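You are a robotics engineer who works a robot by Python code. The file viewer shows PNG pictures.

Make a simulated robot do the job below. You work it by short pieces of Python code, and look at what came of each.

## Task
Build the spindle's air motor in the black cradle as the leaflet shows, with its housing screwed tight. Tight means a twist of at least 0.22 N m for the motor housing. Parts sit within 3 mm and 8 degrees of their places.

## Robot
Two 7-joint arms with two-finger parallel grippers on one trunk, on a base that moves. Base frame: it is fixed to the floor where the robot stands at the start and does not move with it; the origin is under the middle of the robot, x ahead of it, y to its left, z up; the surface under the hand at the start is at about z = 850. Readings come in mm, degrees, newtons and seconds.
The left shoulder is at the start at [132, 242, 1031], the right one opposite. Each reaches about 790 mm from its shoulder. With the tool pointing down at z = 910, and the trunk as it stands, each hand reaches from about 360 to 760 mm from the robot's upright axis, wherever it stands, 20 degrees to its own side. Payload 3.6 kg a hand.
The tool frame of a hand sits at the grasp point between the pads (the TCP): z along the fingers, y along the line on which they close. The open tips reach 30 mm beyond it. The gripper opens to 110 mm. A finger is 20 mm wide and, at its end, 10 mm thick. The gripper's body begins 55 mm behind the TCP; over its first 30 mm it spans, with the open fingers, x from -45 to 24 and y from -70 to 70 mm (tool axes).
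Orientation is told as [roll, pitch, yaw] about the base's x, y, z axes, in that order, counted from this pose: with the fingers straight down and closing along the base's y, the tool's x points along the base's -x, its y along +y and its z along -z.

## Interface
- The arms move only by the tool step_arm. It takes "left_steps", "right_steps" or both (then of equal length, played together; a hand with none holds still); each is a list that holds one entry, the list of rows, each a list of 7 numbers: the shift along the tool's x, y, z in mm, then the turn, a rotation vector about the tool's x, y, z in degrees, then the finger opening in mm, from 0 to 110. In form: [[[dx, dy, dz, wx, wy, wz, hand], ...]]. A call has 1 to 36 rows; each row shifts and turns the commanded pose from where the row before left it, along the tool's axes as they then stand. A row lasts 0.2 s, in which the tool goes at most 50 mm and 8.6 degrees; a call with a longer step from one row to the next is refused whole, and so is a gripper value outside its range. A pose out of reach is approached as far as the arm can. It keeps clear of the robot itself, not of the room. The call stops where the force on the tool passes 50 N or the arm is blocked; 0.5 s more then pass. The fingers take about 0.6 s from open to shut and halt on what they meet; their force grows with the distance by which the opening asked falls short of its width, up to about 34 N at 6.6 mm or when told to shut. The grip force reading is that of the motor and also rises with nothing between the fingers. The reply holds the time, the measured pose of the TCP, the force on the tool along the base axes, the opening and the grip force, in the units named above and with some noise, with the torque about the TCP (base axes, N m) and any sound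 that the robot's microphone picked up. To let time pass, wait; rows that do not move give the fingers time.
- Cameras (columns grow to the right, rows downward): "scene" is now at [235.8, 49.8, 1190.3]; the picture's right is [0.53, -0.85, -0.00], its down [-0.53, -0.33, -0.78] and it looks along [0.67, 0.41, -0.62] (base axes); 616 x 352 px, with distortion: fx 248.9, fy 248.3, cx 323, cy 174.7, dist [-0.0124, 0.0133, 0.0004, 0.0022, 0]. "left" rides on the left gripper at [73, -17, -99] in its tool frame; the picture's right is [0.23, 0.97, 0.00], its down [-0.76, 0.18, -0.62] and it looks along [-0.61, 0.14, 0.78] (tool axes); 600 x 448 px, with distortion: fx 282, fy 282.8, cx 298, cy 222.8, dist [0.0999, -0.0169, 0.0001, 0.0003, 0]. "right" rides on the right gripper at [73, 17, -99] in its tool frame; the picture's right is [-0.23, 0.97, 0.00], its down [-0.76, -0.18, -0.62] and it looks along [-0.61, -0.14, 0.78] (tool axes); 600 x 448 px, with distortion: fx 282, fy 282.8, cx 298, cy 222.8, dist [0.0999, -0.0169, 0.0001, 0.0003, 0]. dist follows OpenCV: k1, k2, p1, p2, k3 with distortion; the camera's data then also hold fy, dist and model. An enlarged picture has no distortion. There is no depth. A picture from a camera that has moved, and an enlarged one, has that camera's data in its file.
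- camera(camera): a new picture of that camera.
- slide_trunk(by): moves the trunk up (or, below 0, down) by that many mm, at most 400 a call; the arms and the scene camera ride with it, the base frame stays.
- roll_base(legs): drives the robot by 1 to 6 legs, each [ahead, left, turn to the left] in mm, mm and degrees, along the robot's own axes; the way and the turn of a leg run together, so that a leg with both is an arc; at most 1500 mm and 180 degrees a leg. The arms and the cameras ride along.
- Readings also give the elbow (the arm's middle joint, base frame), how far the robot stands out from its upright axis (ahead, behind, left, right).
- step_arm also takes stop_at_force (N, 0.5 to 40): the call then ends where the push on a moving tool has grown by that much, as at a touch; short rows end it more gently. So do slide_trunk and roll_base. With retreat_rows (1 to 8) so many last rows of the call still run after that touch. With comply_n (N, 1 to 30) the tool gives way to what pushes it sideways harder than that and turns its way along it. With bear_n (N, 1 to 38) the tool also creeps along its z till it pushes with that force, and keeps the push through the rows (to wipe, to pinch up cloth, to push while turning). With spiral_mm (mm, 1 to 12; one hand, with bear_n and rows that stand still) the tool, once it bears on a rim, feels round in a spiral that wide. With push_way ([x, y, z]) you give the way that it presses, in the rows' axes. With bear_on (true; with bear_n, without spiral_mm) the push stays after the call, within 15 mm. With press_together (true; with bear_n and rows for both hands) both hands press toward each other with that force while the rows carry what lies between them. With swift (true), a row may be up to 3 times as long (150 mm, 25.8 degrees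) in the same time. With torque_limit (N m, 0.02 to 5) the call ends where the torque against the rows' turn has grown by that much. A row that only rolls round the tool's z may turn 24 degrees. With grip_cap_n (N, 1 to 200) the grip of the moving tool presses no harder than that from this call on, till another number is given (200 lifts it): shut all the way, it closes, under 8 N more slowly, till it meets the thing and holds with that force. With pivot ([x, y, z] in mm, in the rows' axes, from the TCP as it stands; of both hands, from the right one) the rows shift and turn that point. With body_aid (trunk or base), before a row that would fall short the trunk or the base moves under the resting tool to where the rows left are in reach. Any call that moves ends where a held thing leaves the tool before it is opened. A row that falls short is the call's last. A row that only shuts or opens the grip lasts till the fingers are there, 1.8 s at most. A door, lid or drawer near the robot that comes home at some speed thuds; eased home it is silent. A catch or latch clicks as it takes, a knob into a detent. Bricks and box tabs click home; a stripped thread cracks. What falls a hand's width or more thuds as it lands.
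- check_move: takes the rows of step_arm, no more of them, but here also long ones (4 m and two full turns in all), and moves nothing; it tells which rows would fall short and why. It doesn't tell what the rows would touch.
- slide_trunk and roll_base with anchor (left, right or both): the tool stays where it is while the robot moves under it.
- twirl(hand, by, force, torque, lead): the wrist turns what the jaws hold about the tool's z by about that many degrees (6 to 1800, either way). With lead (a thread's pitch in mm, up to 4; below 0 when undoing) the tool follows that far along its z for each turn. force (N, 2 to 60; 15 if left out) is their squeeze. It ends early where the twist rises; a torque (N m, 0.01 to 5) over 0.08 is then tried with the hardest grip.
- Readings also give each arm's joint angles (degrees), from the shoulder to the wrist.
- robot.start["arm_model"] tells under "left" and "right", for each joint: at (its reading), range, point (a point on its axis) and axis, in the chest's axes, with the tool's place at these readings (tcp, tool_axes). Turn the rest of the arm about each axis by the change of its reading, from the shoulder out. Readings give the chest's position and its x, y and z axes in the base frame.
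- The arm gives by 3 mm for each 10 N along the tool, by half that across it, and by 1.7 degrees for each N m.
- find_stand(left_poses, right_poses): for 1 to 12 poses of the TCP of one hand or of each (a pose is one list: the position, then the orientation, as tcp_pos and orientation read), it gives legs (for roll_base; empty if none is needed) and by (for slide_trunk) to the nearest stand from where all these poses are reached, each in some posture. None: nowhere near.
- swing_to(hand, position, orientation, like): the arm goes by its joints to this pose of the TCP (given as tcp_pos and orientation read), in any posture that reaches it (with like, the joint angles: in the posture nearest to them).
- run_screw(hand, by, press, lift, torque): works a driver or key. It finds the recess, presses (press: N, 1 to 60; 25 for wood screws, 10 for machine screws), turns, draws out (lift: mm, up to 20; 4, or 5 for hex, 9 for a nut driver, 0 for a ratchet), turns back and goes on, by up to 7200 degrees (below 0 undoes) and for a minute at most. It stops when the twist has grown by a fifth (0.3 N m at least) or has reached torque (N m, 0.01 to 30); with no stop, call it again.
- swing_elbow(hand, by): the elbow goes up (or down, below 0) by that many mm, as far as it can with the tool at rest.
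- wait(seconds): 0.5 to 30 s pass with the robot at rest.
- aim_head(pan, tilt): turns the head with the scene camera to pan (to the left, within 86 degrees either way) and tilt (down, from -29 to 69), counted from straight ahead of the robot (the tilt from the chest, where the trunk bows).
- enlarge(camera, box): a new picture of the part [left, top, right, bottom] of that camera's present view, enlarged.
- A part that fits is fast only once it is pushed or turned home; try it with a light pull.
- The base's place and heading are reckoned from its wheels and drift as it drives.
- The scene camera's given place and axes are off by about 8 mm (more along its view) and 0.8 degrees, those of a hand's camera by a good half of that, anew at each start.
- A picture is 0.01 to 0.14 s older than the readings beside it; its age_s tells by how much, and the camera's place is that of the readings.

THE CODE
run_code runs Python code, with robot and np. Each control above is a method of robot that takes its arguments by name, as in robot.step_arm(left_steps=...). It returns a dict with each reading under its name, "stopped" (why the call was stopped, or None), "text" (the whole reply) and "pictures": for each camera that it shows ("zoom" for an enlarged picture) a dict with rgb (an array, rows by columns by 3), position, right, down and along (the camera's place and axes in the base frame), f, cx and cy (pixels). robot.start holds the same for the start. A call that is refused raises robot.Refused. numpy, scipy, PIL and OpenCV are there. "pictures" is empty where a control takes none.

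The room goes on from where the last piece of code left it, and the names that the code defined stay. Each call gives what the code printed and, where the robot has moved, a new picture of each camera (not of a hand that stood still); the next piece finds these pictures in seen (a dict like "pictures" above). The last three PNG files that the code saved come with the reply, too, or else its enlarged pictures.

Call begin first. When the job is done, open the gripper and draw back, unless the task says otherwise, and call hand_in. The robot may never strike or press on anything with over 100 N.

Request:
begin()

```text
The code runs in /workdir/runs/start0.
time_s: 0.0
left_tcp_pos: [244.4, 580.4, 1098.0]
left_orientation: [0.1, 0.0, -0.1]
left_wrist_force: [-0.4, -0.1, -0.3]
left_moment: [0.04, -0.04, 0.04]
left_gripper_width: 109.8
left_grip_force: 0.0
left_joint angles: [141.3, 12.5, 61.1, 97.7, 7.7, 129.4, 10.5]
left_elbow: [373.2, 332.9, 1204.7]
right_tcp_pos: [408.3, 55.1, 1112.7]
right_orientation: [0.0, 0.1, -0.1]
right_wrist_force: [-0.4, 0.2, 0.5]
right_moment: [0.02, -0.01, -0.04]
right_gripper_width: 110.0
right_grip_force: 0.0
right_joint angles: [150.4, 2.3, -87.2, 83.3, -89.9, 121.4, -136.5]
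right_elbow: [361.3, -227.6, 1243.4]
trunk travel left (down, up): [-150.0, 613.0]
robot x, y, heading: [2.4, -0.4, 0.0]
stands out: [468.0, 270.0, 650.0, 300.0]
chest position: [112.5, -0.1, 1036.7]
chest axes: [[0.9497, -0.0001, -0.3132], [0.0, 1.0, -0.0002], [0.3132, 0.0002, 0.9497]]
head pan, tilt: [31.7, 38.4]
at 0 s; pictures: scene, right, left
```

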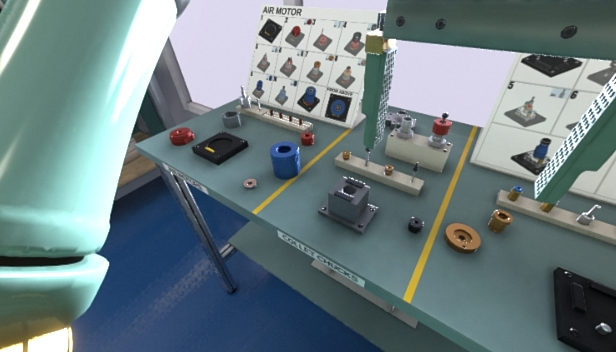

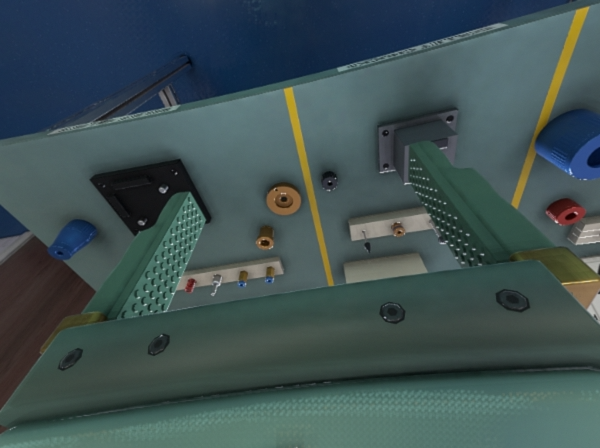

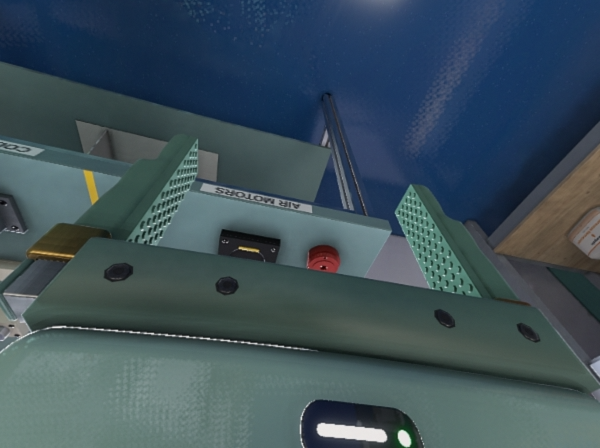

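```python
from PIL import Image
import cv2, json
def save(rgb,name):
    Image.fromarray(np.asarray(rgb).astype(np.uint8)).save(name)
r=robot.enlarge(camera="scene",box=[240,0,390,130])
print(r['text'])
z=r['pictures']['zoom']; print({k:v for k,v in z.items() if k!='rgb'}, z['rgb'].shape)
save(z['rgb'],'a.png')
r=robot.enlarge(camera="scene",box=[150,80,350,210])
save(r['pictures']['zoom']['rgb'],'b.png')
print(robot.start['arm_model'])
print(robot.start.keys())
```

```text
2.69 times; it has an f, cx and cy of its own
{'position': array([ 235.8,   49.8, 1190.3]), 'right': array([ 5.261e-01, -8.504e-01, -2.000e-04]), 'down': array([-0.5289, -0.327 , -0.7832]), 'along': array([ 0.666 ,  0.4121, -0.6218]), 'f': 669.4, 'cx': 330.5, 'cy': 473.3, 'age_s': 0.039} (353, 616, 3)
{'left': {'at': [141.34, 12.5, 61.05, 97.69, 7.67, 129.37, 10.47], 'range': [[-66.0, 170.0], [-23.0, 147.0], [-147.0, 147.0], [2.0, 144.0], [-164.0, 164.0], [-164.0, 164.0], [-172.0, 172.0]], 'point': [[19.3, 173.5, 0.1], [19.3, 241.5, 0.2], [76.3, 261.7, 71.6], [194.9, 333.9, 242.6], [157.8, 418.8, 270.0], [45.5, 579.0, 280.0], [62.6, 579.1, 227.7]], 'axis': [[0.0001, -1.0, -0.0002], [-0.7812, -0.0002, 0.6242], [-0.6094, -0.2163, -0.7628], [-0.6182, -0.4727, 0.628], [0.5734, -0.8177, -0.051], [-0.3058, -0.8526, 0.4237], [-0.3124, -0.0025, 0.95]], 'slides': [False, False, False, False, False, False, False], 'tcp': [104.8, 579.4, 99.5], 'tool_axes': [[-0.95, 0.001, -0.3123], [0.0002, 1.0, 0.0027], [0.3124, 0.0025, -0.95]]}, 'right': {'at': [150.44, 2.34, -87.21, 83.31, -89.9, 121.43, -136.52], 'range': [[-66.0, 170.0], [-23.0, 147.0], [-147.0, 147.0], [2.0, 144.0], [-164.0, 164.0], [-164.0, 164.0], [-172.0, 172.0]], 'point': [[19.3, -173.9, 0.1], [19.3, -241.9, 0.1], [65.4, -245.8, 81.4], [172.3, -225.6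, 273.1], [189.8, -139.3, 312.9], [196.7, 53.9, 344.3], [213.9, 53.9, 292.1]], 'axis': [[0.0001, -1.0, -0.0002], [0.8702, 0.0002, -0.4927], [0.4923, -0.041, 0.8694], [-0.8701, -0.0488, 0.4904], [0.0352, 0.9864, 0.1606], [-0.4094, 0.6293, -0.6606], [0.3124, 0.0008, -0.9499]], 'slides': [False, False, False, False, False, False, False], 'tcp': [256.1, 54.0, 163.8], 'tool_axes': [[-0.9499, 0.0009, -0.3124], [0.0006, 1.0, 0.0011], [0.3124, 0.0008, -0.9499]]}}
dict_keys(['stopped', 'text', 'time_s', 'left_tcp_pos', 'left_orientation', 'left_wrist_force', 'left_moment', 'left_gripper_width', 'left_grip_force', 'left_joint angles', 'left_elbow', 'right_tcp_pos', 'right_orientation', 'right_wrist_force', 'right_moment', 'right_gripper_width', 'right_grip_force', 'right_joint angles', 'right_elbow', 'trunk travel left (down, up)', 'robot x, y, heading', 'stands out', 'chest position', 'chest axes', 'head pan, tilt', 'pictures', 'arm_model'])
at 0 s; pictures: a.png, b.png
```

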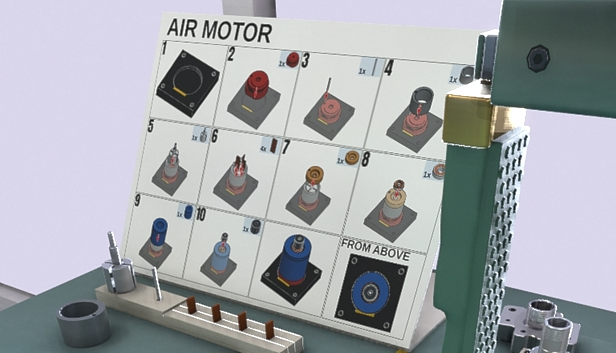

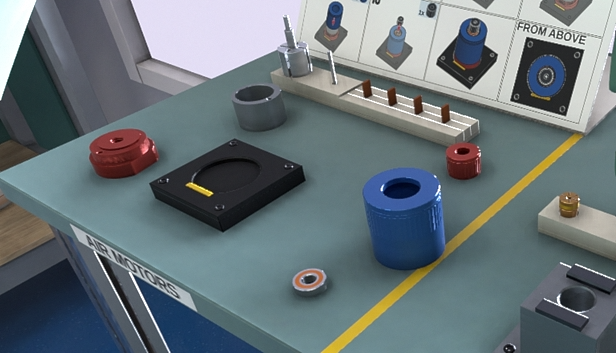

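```python
def zoom(cam,box,name=None,scale=1):
    r=robot.enlarge(camera=cam,box=[int(b) for b in box])
    z=r['pictures']['zoom']
    if name:
        im=z['rgb']
        if scale!=1: im=cv2.resize(im,None,fx=scale,fy=scale,interpolation=cv2.INTER_CUBIC)
        save(im,name)
    return z
z=zoom('scene',[250,10,350,67],'a.png',2)
z=zoom('scene',[245,40,345,97],'b.png',2)
z=zoom('scene',[270,65,370,122],'c.png',2)
```

```text
at 0 s; pictures: a.png, b.png, c.png
```

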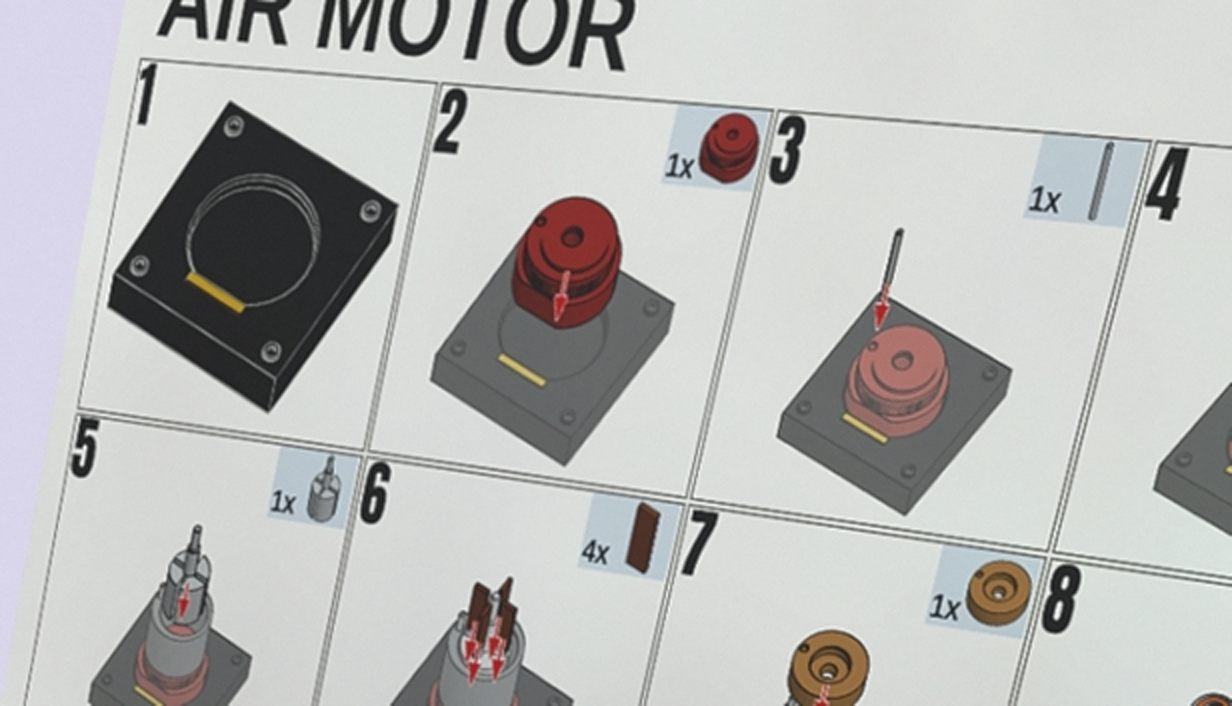

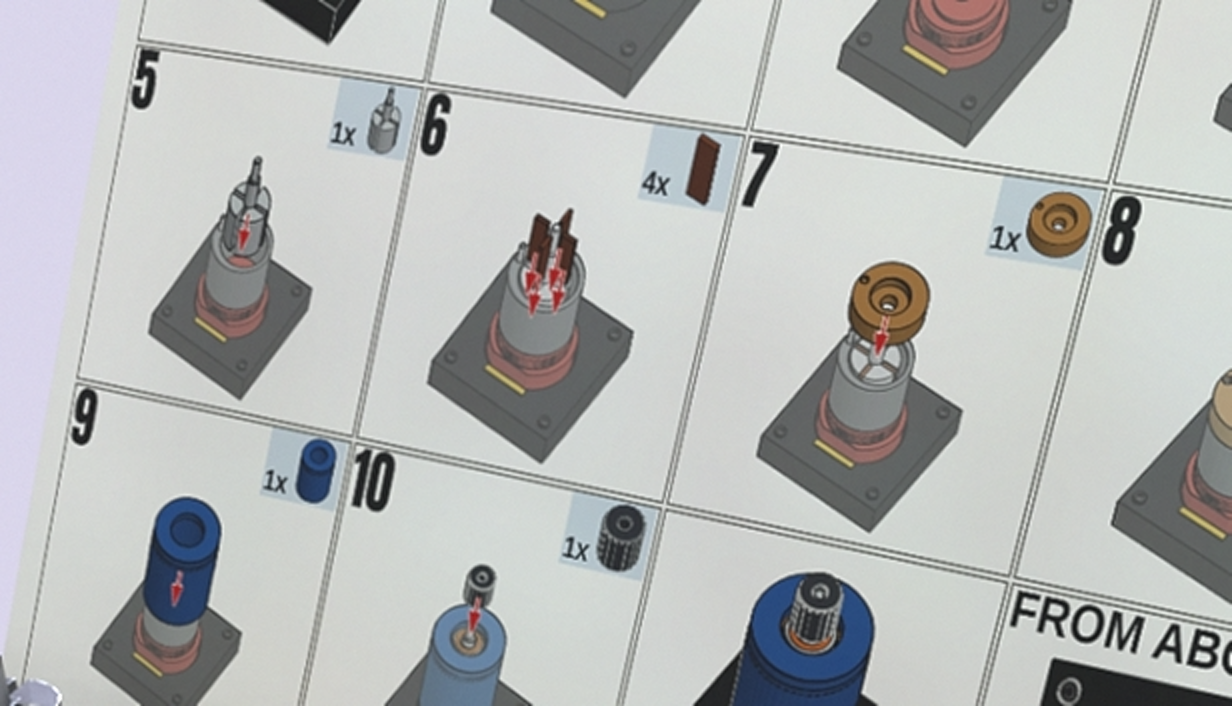

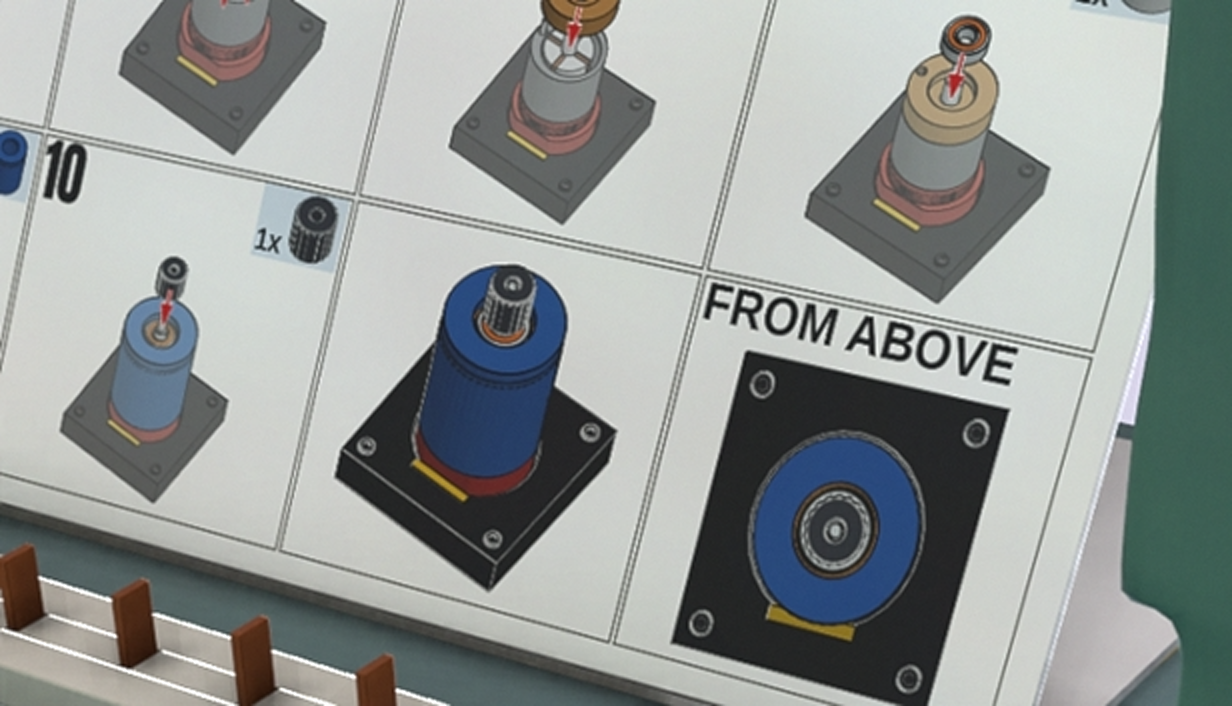

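```python
from scipy.spatial.transform import Rotation as Rot
def ray(p,u,v):
    if 'dist' in p and p.get('dist') is not None:
        K=np.array([[p['f'],0,p['cx']],[0,p.get('fy',p['f']),p['cy']],[0,0,1]])
        x,y=cv2.undistortPoints(np.array([[[u,v]]],float),K,np.array(p['dist'],float)).ravel()
    else:
        x=(u-p['cx'])/p['f']; y=(v-p['cy'])/p.get('fy',p['f'])
    d=np.array(p['along'])+x*np.array(p['right'])+y*np.array(p['down'])
    return d/np.linalg.norm(d)
def hit(p,u,v,z=850):
    d=ray(p,u,v); o=np.array(p['position'])
    return o+d*(z-o[2])/d[2]
def proj(p,X):
    X=np.atleast_2d(np.array(X,float))-np.array(p['position'])
    c=np.stack([X@np.array(p['right']),X@np.array(p['down']),X@np.array(p['along'])],1)
    K=np.array([[p['f'],0,p['cx']],[0,p.get('fy',p['f']),p['cy']],[0,0,1]])
    d=np.array(p['dist'],float) if p.get('dist') is not None else np.zeros(5)
    uv,_=cv2.projectPoints(c,np.zeros(3),np.zeros(3),K,d)
    return uv.reshape(-1,2)
S=robot.start['pictures']['scene']
print({k:v for k,v in S.items() if k!='rgb'})
for n,(u,v) in dict(cradle=(220,150),red=(181,139),cyl=(232,123),blue=(286,170),bear=(250,185),redsmall=(307,141),black=(415,228),bronze=(462,241),edge1=(136,146),edge2=(405,305),edge3=(252,214),leafL=(245,108),leafR=(352,129),rackL=(240,110),rackR=(310,132)).items():
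    print(n,hit(S,u,v).round(0))
z=zoom('scene',[390,170,530,260],'a.png',2)
z=zoom('scene',[320,90,470,200],'b.png',2)
z=zoom('scene',[460,40,616,200],'c.png',2)
```

```text
{'position': array([ 235.8,   49.8, 1190.3]), 'right': array([ 5.261e-01, -8.504e-01, -2.000e-04]), 'down': array([-0.5289, -0.327 , -0.7832]), 'along': array([ 0.666 ,  0.4121, -0.6218]), 'f': 248.9, 'cx': 323.0, 'cy': 174.7, 'fy': 248.3, 'dist': array([-0.0124,  0.0133,  0.0004,  0.0022,  0.    ]), 'model': 'radial', 'age_s': 0.039}
cradle [549. 550. 850.]
red [531. 684. 850.]
cyl [669. 639. 850.]
blue [571. 355. 850.]
bear [490. 387. 850.]
redsmall [701. 387. 850.]
black [557.  62. 850.]
bronze [571. -11. 850.]
edge1 [447. 752. 850.]
edge2 [421.  37. 850.]
edge3 [433. 325. 850.]
leafL [769. 686. 850.]
leafR [823. 316. 850.]
rackL [748. 689. 850.]
rackR [746. 408. 850.]
at 0 s; pictures: a.png, b.png, c.png
```

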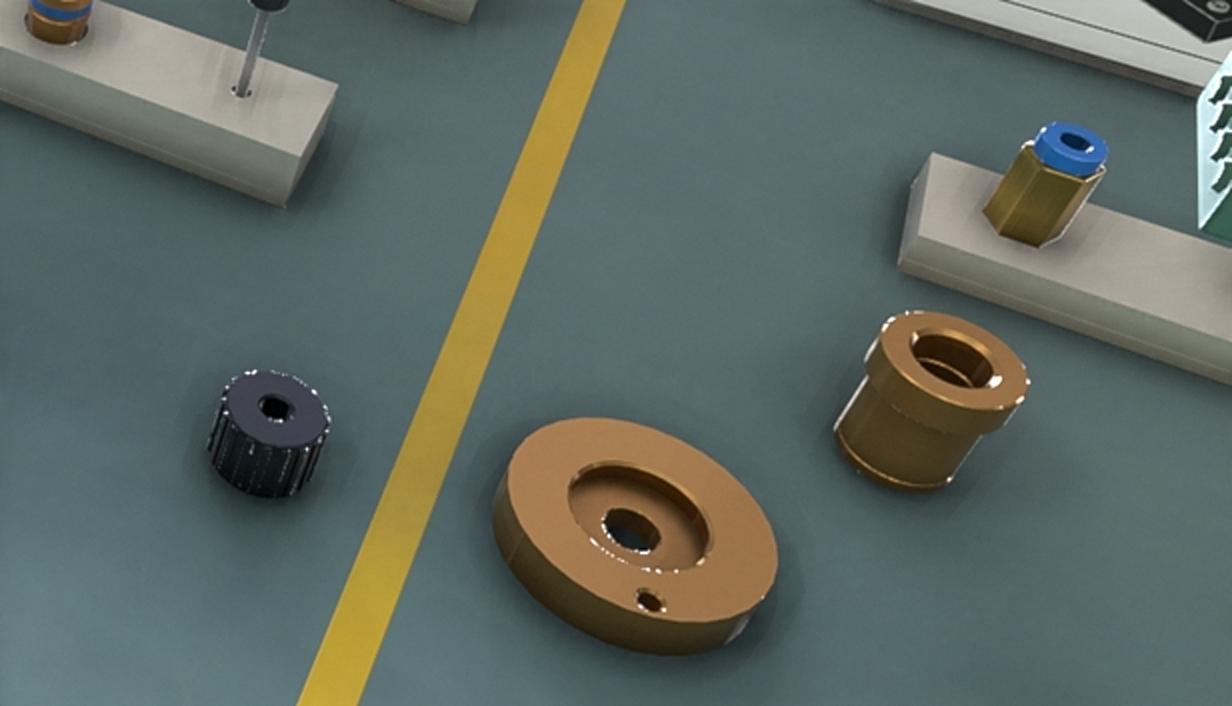

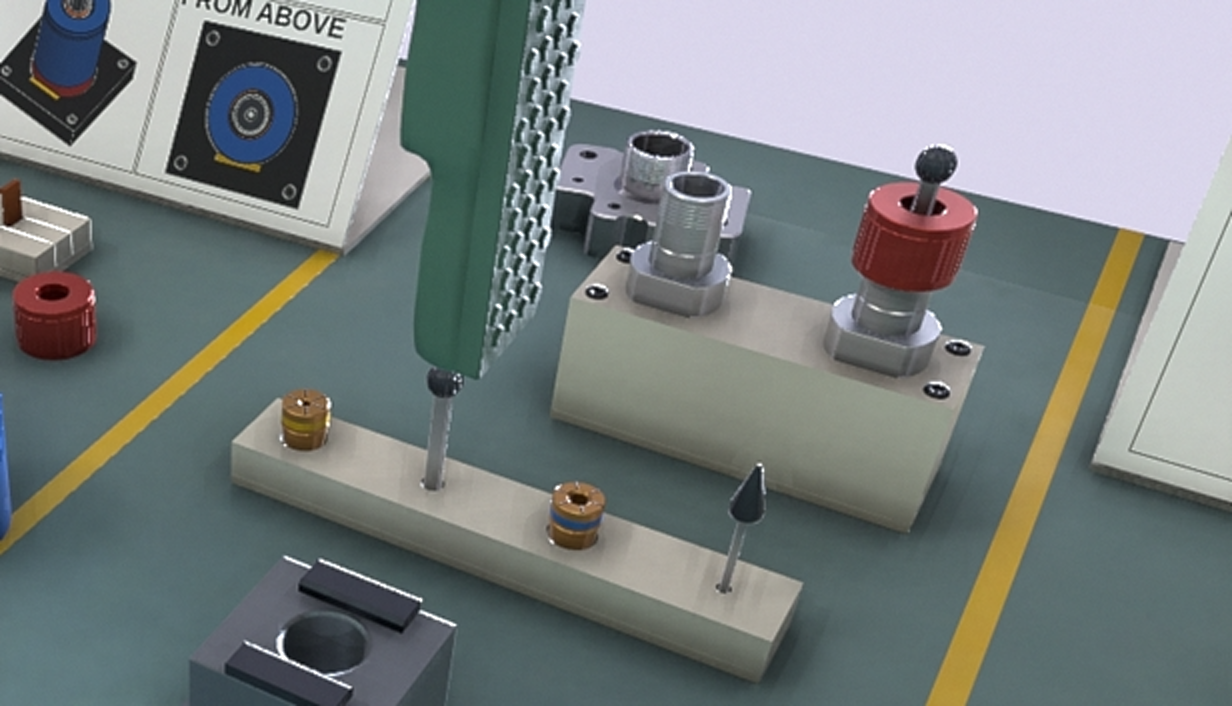

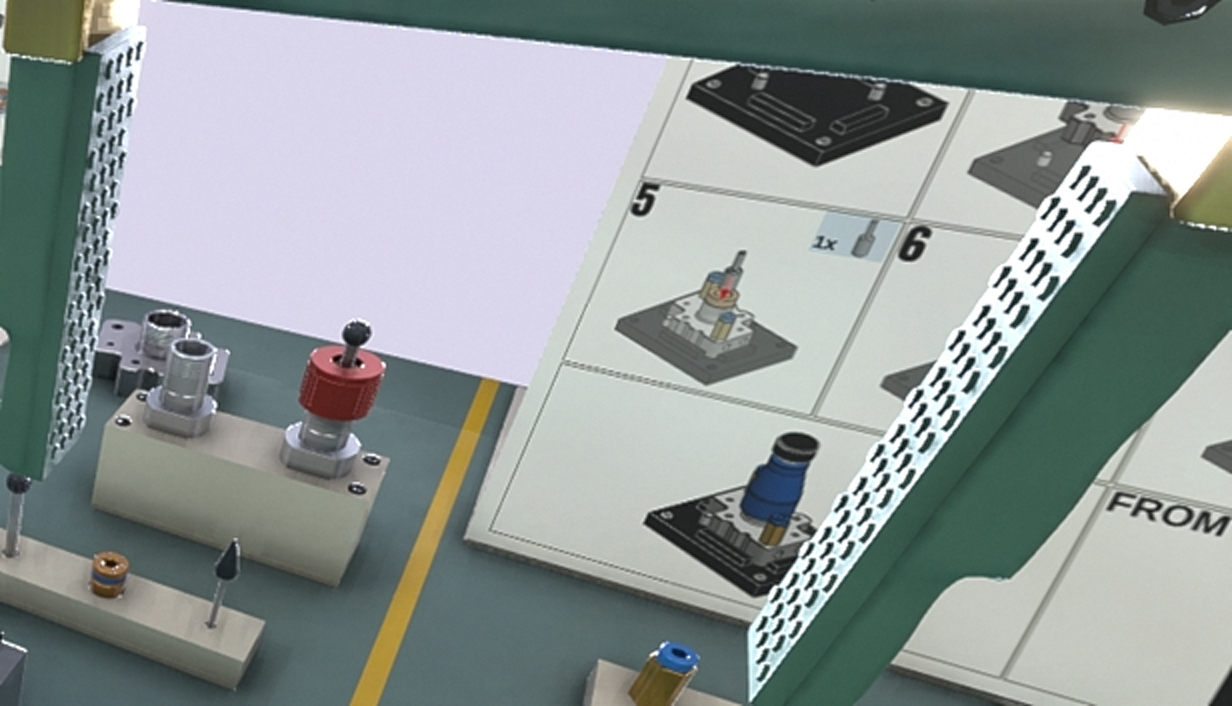

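```python
r=robot.aim_head(pan=75,tilt=45); print(r['text'])
p=robot.camera(camera='scene')['pictures']['scene']; save(p['rgb'],'a.png')
r=robot.aim_head(pan=-20,tilt=35)
p=robot.camera(camera='scene')['pictures']['scene']; save(p['rgb'],'b.png')
r=robot.aim_head(pan=20,tilt=60)
```

```text
time_s: 1.5
left_tcp_pos: [244.2, 580.1, 1098.5]
left_orientation: [0.1, 0.0, -0.1]
left_wrist_force: [0.6, -0.1, 0.2]
left_moment: [0.02, 0.01, -0.02]
left_gripper_width: 109.8
left_grip_force: 0.0
left_joint angles: [141.4, 12.4, 61.0, 97.7, 7.5, 129.4, 10.5]
left_elbow: [373.2, 332.9, 1204.7]
right_tcp_pos: [408.1, 54.8, 1113.2]
right_orientation: [0.0, 0.1, -0.1]
right_wrist_force: [-0.6, 0.0, 0.2]
right_moment: [0.0, -0.01, -0.04]
right_gripper_width: 110.0
right_grip_force: 0.2
right_joint angles: [150.5, 2.4, -87.2, 83.3, -89.9, 121.5, -136.6]
right_elbow: [363.5, -225.9, 1241.9]
trunk travel left (down, up): [-150.0, 613.0]
robot x, y, heading: [2.4, -0.4, 0.0]
stands out: [468.0, 270.0, 650.0, 300.0]
chest position: [112.5, -0.1, 1036.7]
chest axes: [[0.9497, -0.0001, -0.3131], [0.0, 1.0, -0.0002], [0.3131, 0.0002, 0.9497]]
head pan, tilt: [75.1, 45.1]
at 5 s; pictures: scene, a.png, b.png
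```

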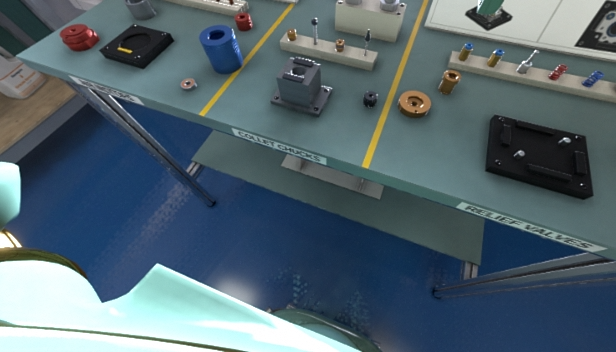

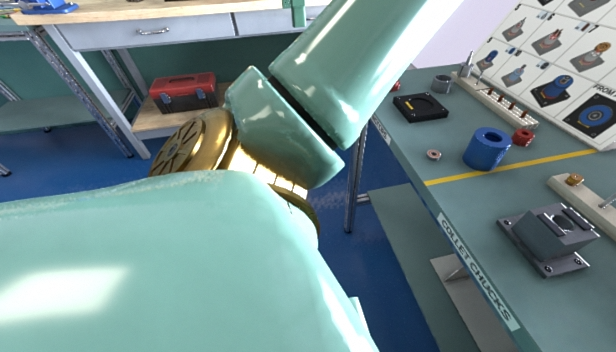

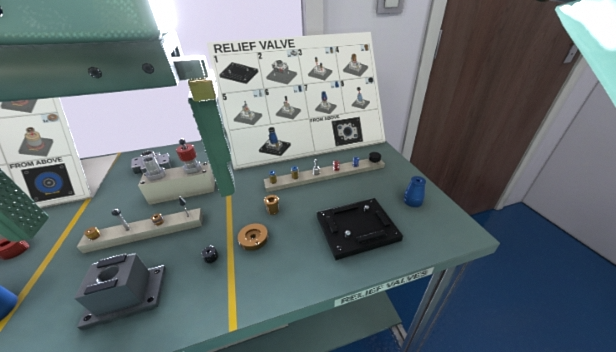

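```python
R0=np.diag([-1.,1,-1])
def Rof(o): return Rot.from_euler('xyz',o,degrees=True).as_matrix()@R0
def oof(R): return Rot.from_matrix(R@R0.T).as_euler('xyz',degrees=True)
last={}
def upd(r):
    global last
    for k,v in r.items():
        last[k]=v
    return r
upd(robot.start)
r=upd(robot.aim_head(pan=75,tilt=25))
p=robot.camera(camera='scene')['pictures']['scene']; save(p['rgb'],'a.png')
pL=p
print(p['position'],p['along'])
print(robot.find_stand(left_poses=[[549,550,900,0,0,0],[531,684,880,0,0,0],[748,680,900,0,0,0],[745,430,900,0,0,0],[490,387,880,0,0,0],[549,550,1050,0,0,0]],right_poses=[[571,-11,880,0,0,0],[557,62,880,0,0,0]])['text'])
print(robot.find_stand(left_poses=[[549,550,900,0,0,0],[531,684,880,0,0,0],[748,680,900,0,0,0],[745,430,900,0,0,0],[490,387,880,0,0,0],[549,550,1050,0,0,0],[571,-11,880,0,0,0],[557,62,880,0,0,0]])['text'])
print(robot.find_stand(right_poses=[[549,550,900,0,0,0],[531,684,880,0,0,0],[748,680,900,0,0,0],[745,430,900,0,0,0],[490,387,880,0,0,0],[549,550,1050,0,0,0],[571,-11,880,0,0,0],[557,62,880,0,0,0]])['text'])
```

```text
[ 182.    98.3 1213.2] [ 0.2353  0.8743 -0.4245]
legs: [[150.0, 300.0, 0.0]]
by: 0.0
legs: [[225.0, 150.0, 0.0]]
by: 200.0
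legs: [[225.0, 525.0, 0.0], [0.0, 0.0, 30.0]]
by: 300.0
at 7 s; pictures: scene, a.png
```

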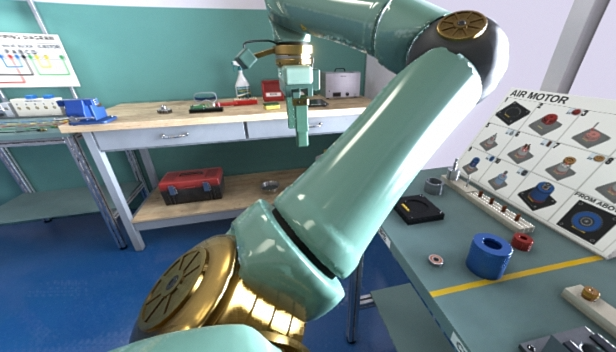

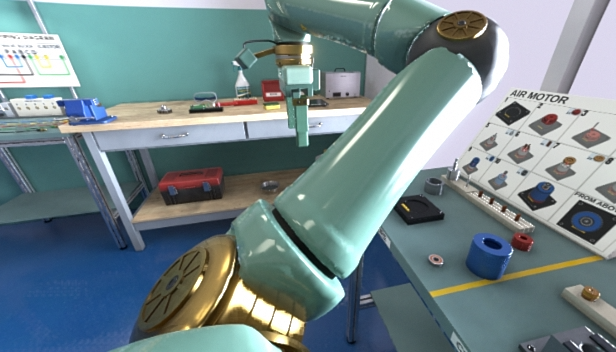

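```python
print(hit(pL,138,250,0), hit(pL,354,340,0))
r=upd(robot.aim_head(pan=10,tilt=45))
r=upd(robot.roll_base(legs=[[0,350,0],[100,0,0]])); print(r['text'])
```

```text
[-721.93208079 1734.9475098     0.        ] [513.3822739  769.49129938   0.        ]
time_s: 13.0
left_tcp_pos: [348.4, 916.0, 1097.3]
left_orientation: [0.1, 0.2, -0.6]
left_wrist_force: [0.3, -0.2, -1.2]
left_moment: [0.02, 0.02, 0.0]
left_gripper_width: 109.8
left_grip_force: 0.0
left_joint angles: [141.3, 12.5, 61.1, 97.7, 7.6, 129.4, 10.5]
left_elbow: [476.3, 671.4, 1206.6]
right_tcp_pos: [507.3, 389.0, 1111.4]
right_orientation: [0.0, 0.0, -0.5]
right_wrist_force: [1.6, 0.1, 0.6]
right_moment: [-0.01, 0.04, 0.02]
right_gripper_width: 110.0
right_grip_force: 0.0
right_joint angles: [150.4, 2.4, -87.2, 83.3, -89.9, 121.5, -136.6]
right_elbow: [458.6, 109.5, 1241.9]
trunk travel left (down, up): [-150.0, 613.0]
robot x, y, heading: [97.8, 340.1, -0.6]
stands out: [468.0, 314.0, 650.0, 300.0]
chest position: [211.8, 338.5, 1035.8]
chest axes: [[0.9495, -0.0085, -0.3136], [0.0089, 1.0, -0.0002], [0.3136, -0.0026, 0.9496]]
head pan, tilt: [9.9, 45.0]
at 13 s; pictures: scene, right, left
```

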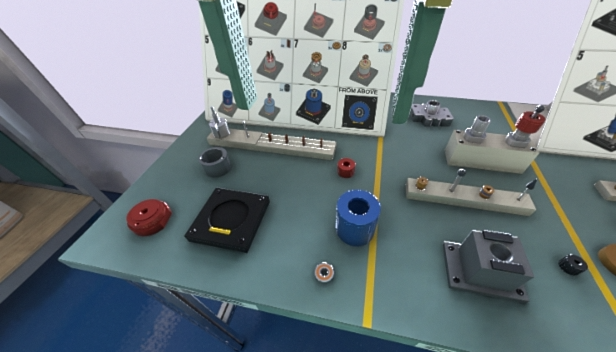

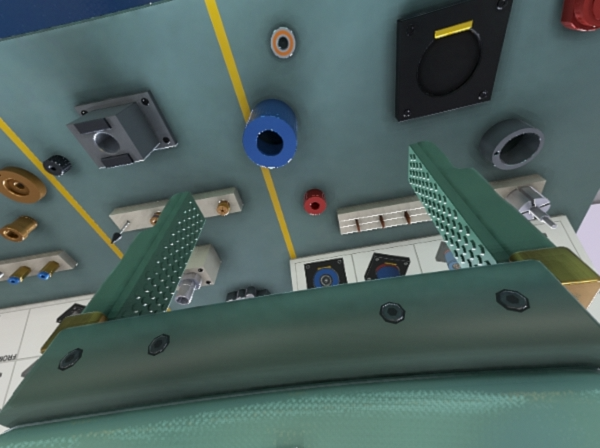

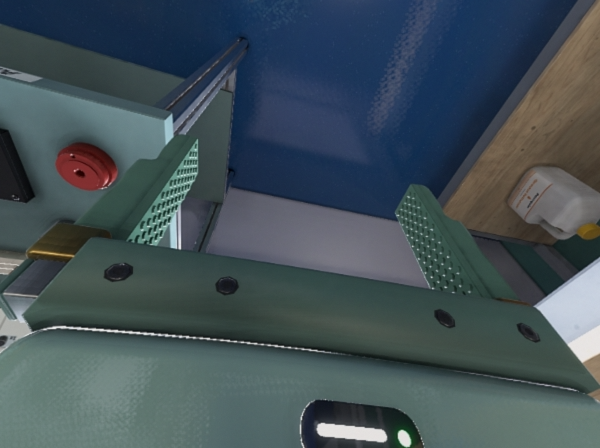

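```python
grip={'left':110.,'right':110.}
def pose(h): return np.array(last[h+'_tcp_pos'],float), Rof(last[h+'_orientation'])
def mkrows(p0,Ra,p1,Rb,g,step=30,astep=7,n=None):
    p0=np.array(p0,float);p1=np.array(p1,float)
    rv=Rot.from_matrix(Ra.T@Rb).as_rotvec(degrees=True)
    if n is None:
        n=max(1,int(np.ceil(np.linalg.norm(p1-p0)/step)),int(np.ceil(np.linalg.norm(rv)/astep)))
    rows=[];Rc=Ra.copy(); dR=Rot.from_rotvec(rv/n,degrees=True).as_matrix()
    for i in range(n):
        d=Rc.T@((p1-p0)/n)
        rows.append([float(x) for x in d]+[float(x) for x in rv/n]+[float(g)])
        Rc=Rc@dR
    return rows
def short(r,h):
    f=lambda k:np.round(r[h+'_'+k],2).tolist() if h+'_'+k in r else None
    print(h,'t',r.get('time_s'),'pos',f('tcp_pos'),'ori',f('orientation'),'F',f('wrist_force'),'M',f('moment'),'w',f('gripper_width'),'gf',f('grip_force'),'stopped:',r.get('stopped'), ('SOUND '+str(r['sound'])) if 'sound' in r else '')
KNOWN=set(robot.start.keys())
def extra(r):
    for k in r:
        if k not in KNOWN: print('  +',k,':',r[k])
def step(h,rows,quiet=False,**kw):
    r=None
    for i in range(0,len(rows),36):
        r=upd(robot.step_arm(**{h+'_steps':[rows[i:i+36]]},**kw))
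        grip[h]=rows[min(len(rows),i+36)-1][6]
        if r.get('stopped'): break
    if not quiet or r.get('stopped'): short(r,h)
    extra(r)
    return r
def move(h,p=None,o=None,g=None,step_=30,astep=7,n=None,quiet=False,**kw):
    p0,Ra=pose(h)
    p1=p0 if p is None else np.array(p,float)
    Rb=Ra if o is None else (Rof(o) if np.ndim(o)==1 else o)
    g=grip[h] if g is None else g
    return step(h,mkrows(p0,Ra,p1,Rb,g,step_,astep,n),quiet=quiet,**kw)
def check(h,p,o):
    p0,Ra=pose(h)
    rows=mkrows(p0,Ra,p,Rof(o) if np.ndim(o)==1 else o,grip[h],45,8.4)
    r=robot.check_move(**{h+'_steps':[rows[:36]]}); return r['text']
print(check('right',[520,30,1100],[0,0,0]))
r=move('right',[520,30,1100],[0,0,0]); print(r['text'])
r=upd(robot.aim_head(pan=15,tilt=22))
```

```text
right hand would fall short: row 8 (row 8: joint 1, 7 at its end (1 is at the shoulder); short by 40.0 mm and 0.0 degrees; another posture of the arm reaches the last pose; with body_aid the robot looks for a place from which the rows are in reach)
right t 15.9 pos [517.6, 70.7, 1100.1] ori [0.3, 0.0, -0.5] F [0.8, 0.0, -0.1] M [-0.01, 0.03, 0.03] w 110.0 gf 0.0 stopped: None 
  + right hand out of reach, approached as far as the arm can : row 11 (row 11: joint 1, 7 at its end (1 is at the shoulder); short by 12.0 mm and 0.0 degrees)
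  + right joints allow a turn about the tool's z of : [360.0, 0.0]
time_s: 15.9
left_tcp_pos: [347.9, 916.1, 1098.0]
left_orientation: [0.1, 0.2, -0.6]
left_wrist_force: [-1.1, 1.0, -0.2]
left_moment: [-0.03, 0.02, 0.01]
left_gripper_width: 109.8
left_grip_force: 0.2
left_joint angles: [141.6, 12.5, 61.0, 97.5, 7.5, 129.4, 10.5]
left_elbow: [476.3, 671.4, 1206.6]
right_tcp_pos: [517.6, 70.7, 1100.1]
right_orientation: [0.3, 0.0, -0.5]
right_wrist_force: [0.8, 0.0, -0.1]
right_moment: [-0.01, 0.03, 0.03]
right_gripper_width: 110.0
right_grip_force: 0.0
right_joint angles: [169.6, 53.4, -114.7, 110.5, -95.2, 129.5, -172.6]
right_elbow: [338.1, -139.2, 1205.1]
right hand out of reach, approached as far as the arm can: row 11 (row 11: joint 1, 7 at its end (1 is at the shoulder); short by 12.0 mm and 0.0 degrees)
right joints allow a turn about the tool's z of: [360.0, 0.0]
trunk travel left (down, up): [-150.0, 613.0]
robot x, y, heading: [97.7, 340.1, -0.6]
stands out: [476.0, 314.0, 650.0, 550.0]
chest position: [210.2, 338.0, 1035.8]
chest axes: [[0.9494, -0.0085, -0.314], [0.009, 1.0, 0.0001], [0.314, -0.0029, 0.9494]]
head pan, tilt: [9.9, 45.0]
at 17 s; pictures: scene, right
```

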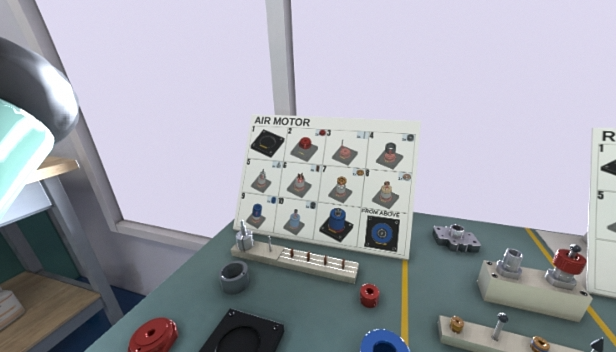

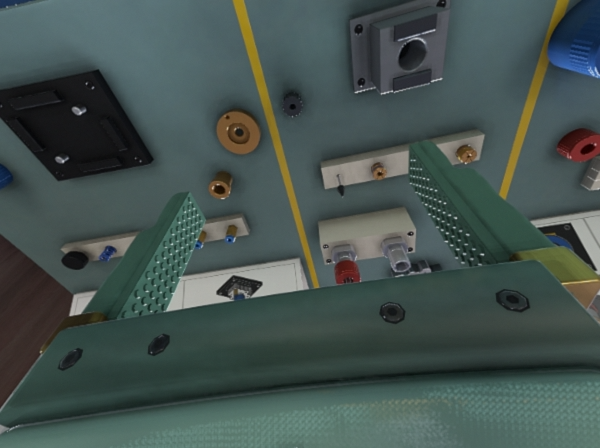

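```python
z=zoom('scene',[322,120,422,177],'a.png',2)
z=zoom('scene',[240,118,340,175],'b.png',2)
z=zoom('scene',[318,160,418,217],'c.png',2)
```

```text
at 17 s; pictures: a.png, b.png, c.png
```

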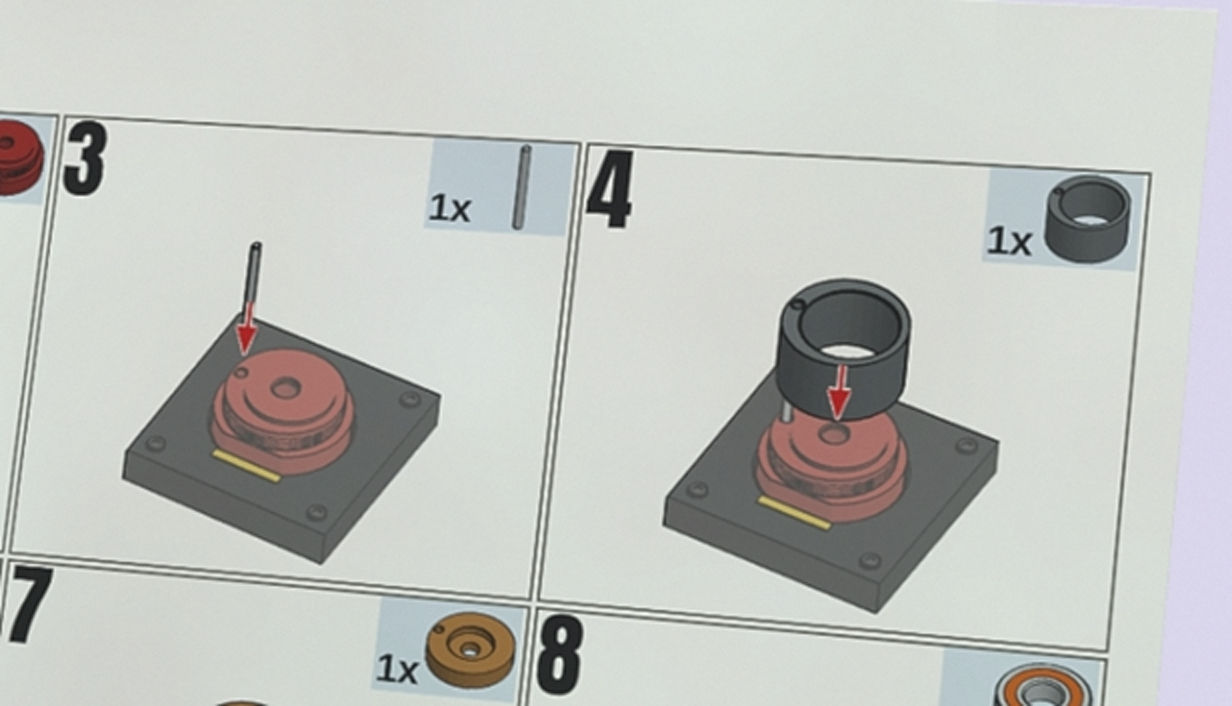

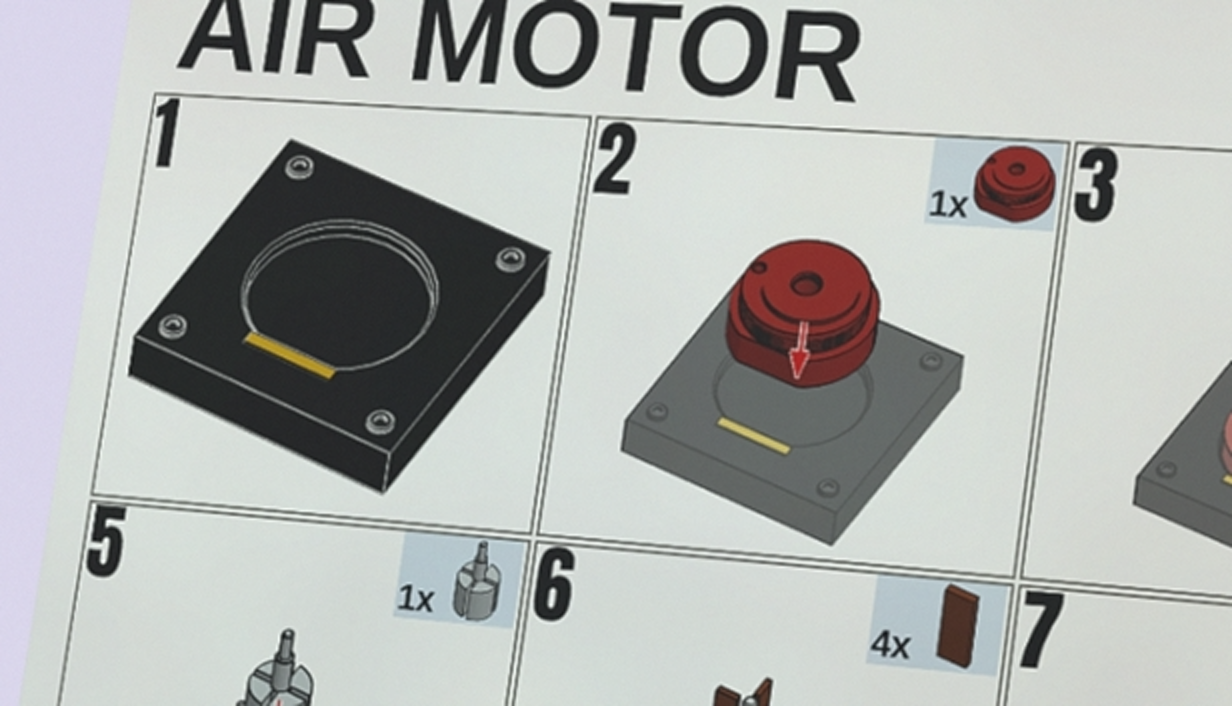

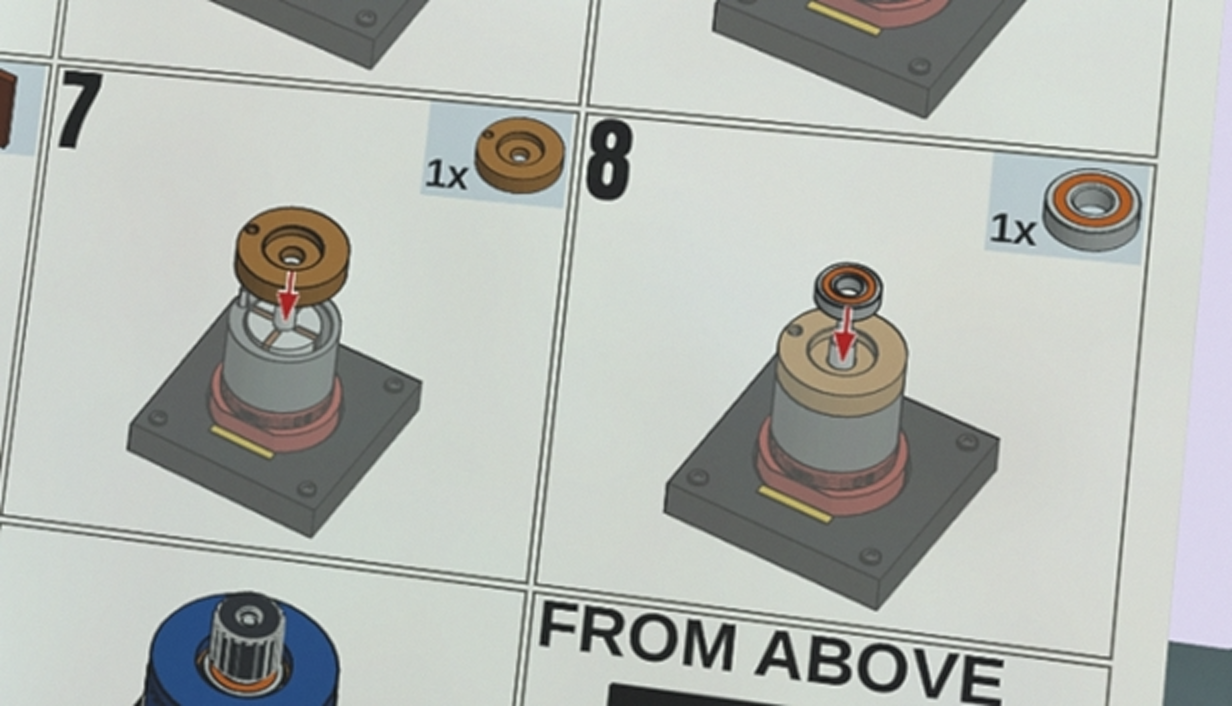

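```python
z=zoom('scene',[236,155,336,212],'a.png',2)
z=zoom('scene',[232,190,332,247],'b.png',2)
z=zoom('scene',[212,215,372,305],'c.png',2)
```

```text
at 17 s; pictures: a.png, b.png, c.png
```

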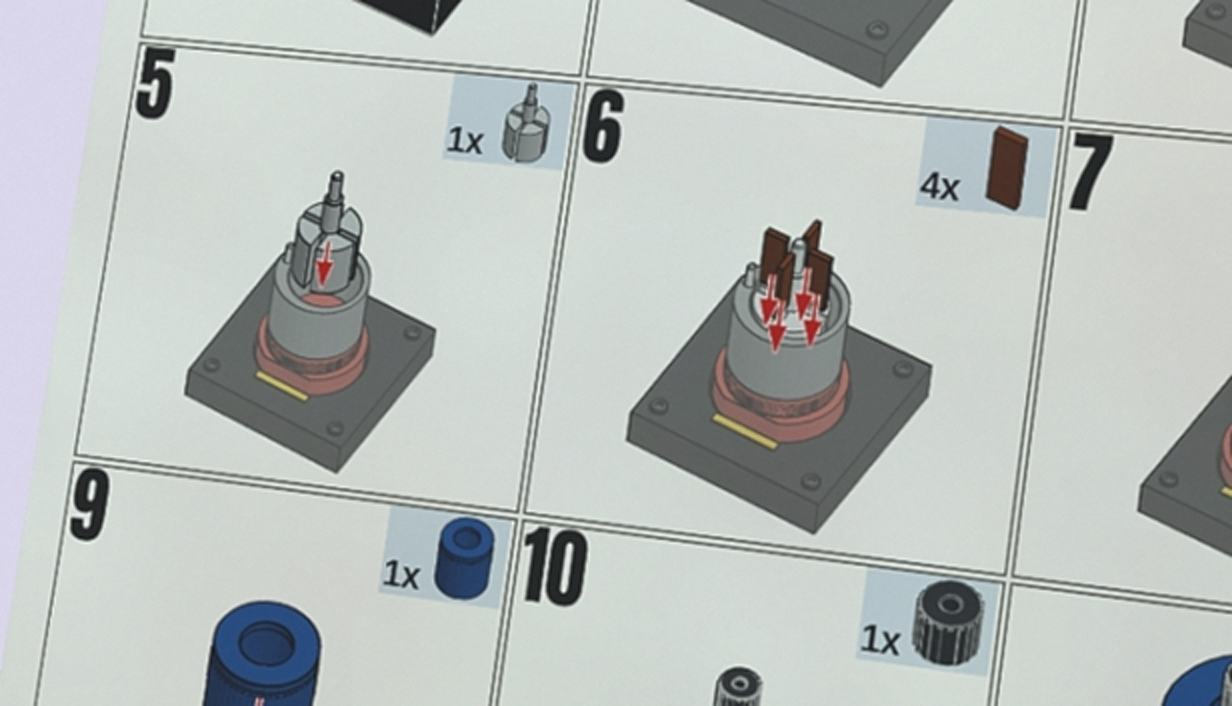

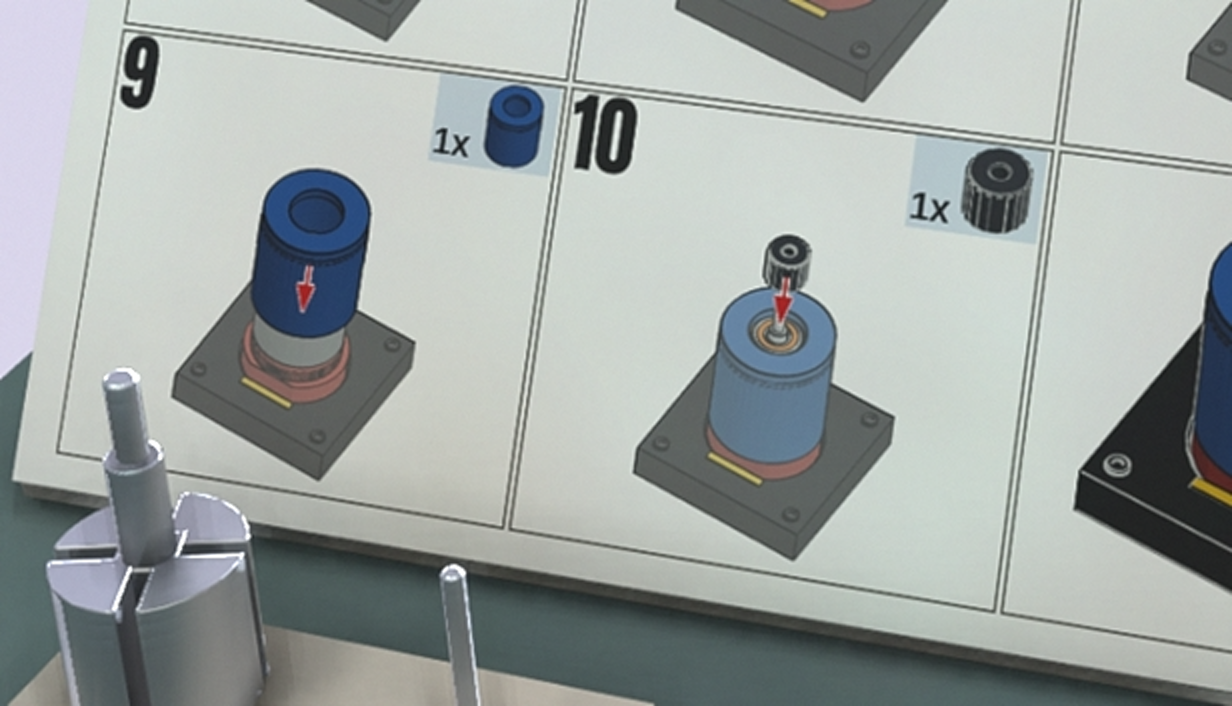

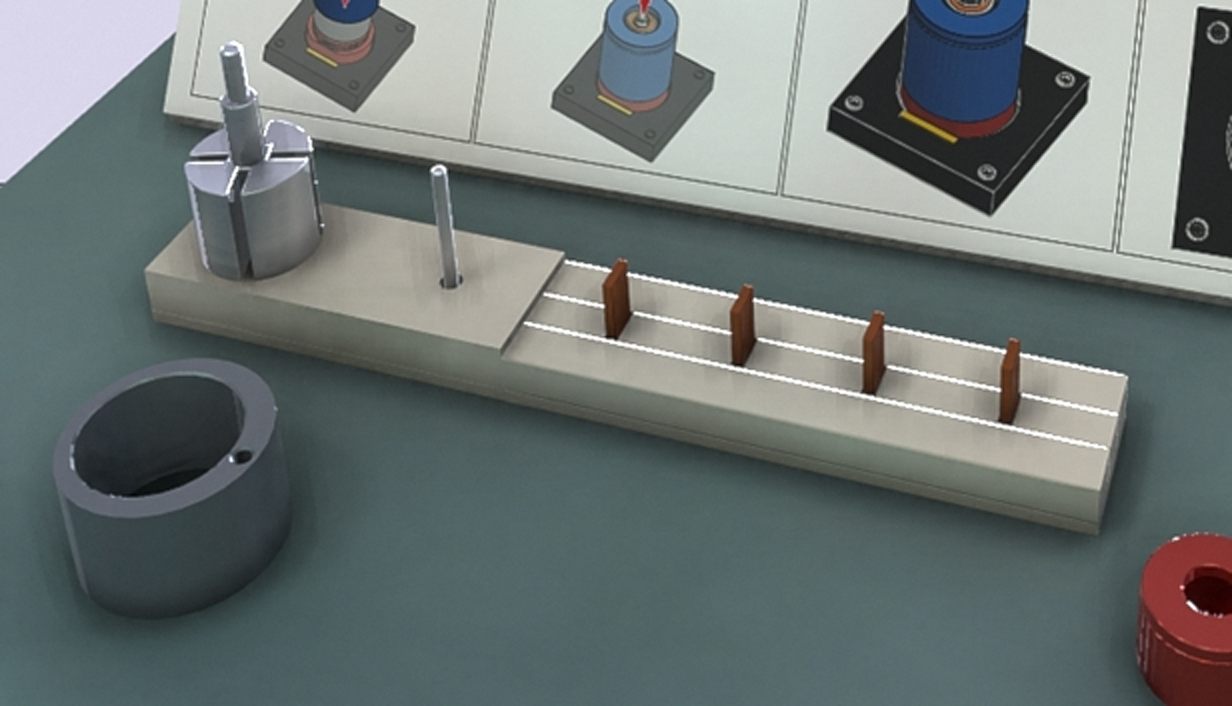

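```python
r=upd(robot.aim_head(pan=30,tilt=48))
print(check('left',[560,570,1040],[0,0,0]))
r=move('left',[480,700,1080],[0,0,0]); 
r=move('left',[570,570,1000],[0,0,0]); print(r['text'])
```

```text
left hand would fall short: row 6, 7, 8, 9, 10 (row 6: joint 2, 6 at its end (1 is at the shoulder); short by 12.0 mm and 0.0 degrees; another posture of the arm reaches the last pose; with body_aid the robot looks for a place from which the rows are in reach)
left t 21.4 pos [465.5, 717.3, 1081.9] ori [-0.1, 0.1, 0.0] F [-0.3, -0.7, 0.8] M [0.01, -0.02, 0.02] w 109.8 gf 0.0 stopped: None 
  + left hand out of reach, approached as far as the arm can : row 9 (row 9: joint 2, 6 at its end (1 is at the shoulder); short by 20.0 mm and 0.0 degrees)
  + left joints allow a turn about the tool's z of : [170.0, -170.0]
left t 22.4 pos [468.4, 718.9, 1080.1] ori [-0.1, 0.1, 0.0] F [-0.3, 0.2, 0.0] M [0.02, -0.04, -0.01] w 109.8 gf 0.2 stopped: None 
  + left hand out of reach, approached as far as the arm can : row 1 (row 1: joint 2, 6 at its end (1 is at the shoulder); short by 27.0 mm and 0.0 degrees)
  + left joints allow a turn about the tool's z of : [170.0, -170.0]
time_s: 22.4
left_tcp_pos: [468.4, 718.9, 1080.1]
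left_orientation: [-0.1, 0.1, 0.0]
left_wrist_force: [-0.3, 0.2, 0.0]
left_moment: [0.02, -0.04, -0.01]
left_gripper_width: 109.8
left_grip_force: 0.2
left_joint angles: [122.9, -23.8, 55.0, 117.0, -16.8, 162.3, 1.6]
left_elbow: [509.5, 472.1, 1121.4]
left hand out of reach, approached as far as the arm can: row 1 (row 1: joint 2, 6 at its end (1 is at the shoulder); short by 27.0 mm and 0.0 degrees)
right_tcp_pos: [517.6, 70.8, 1100.0]
right_orientation: [0.2, 0.0, -0.5]
right_wrist_force: [0.5, 0.2, 0.0]
right_moment: [0.01, 0.01, 0.01]
right_gripper_width: 110.0
right_grip_force: 0.0
right_joint angles: [169.3, 53.5, -114.7, 110.7, -95.2, 129.2, -172.3]
right_elbow: [335.6, -138.8, 1207.1]
left joints allow a turn about the tool's z of: [170.0, -170.0]
trunk travel left (down, up): [-150.0, 613.0]
robot x, y, heading: [97.7, 340.1, -0.6]
stands out: [484.0, 314.0, 452.0, 551.0]
chest position: [210.8, 337.7, 1035.8]
chest axes: [[0.95, -0.0084, -0.3121], [0.0089, 1.0, 0.0001], [0.3121, -0.0028, 0.9501]]
head pan, tilt: [30.0, 48.1]
at 22 s; pictures: scene, left
```

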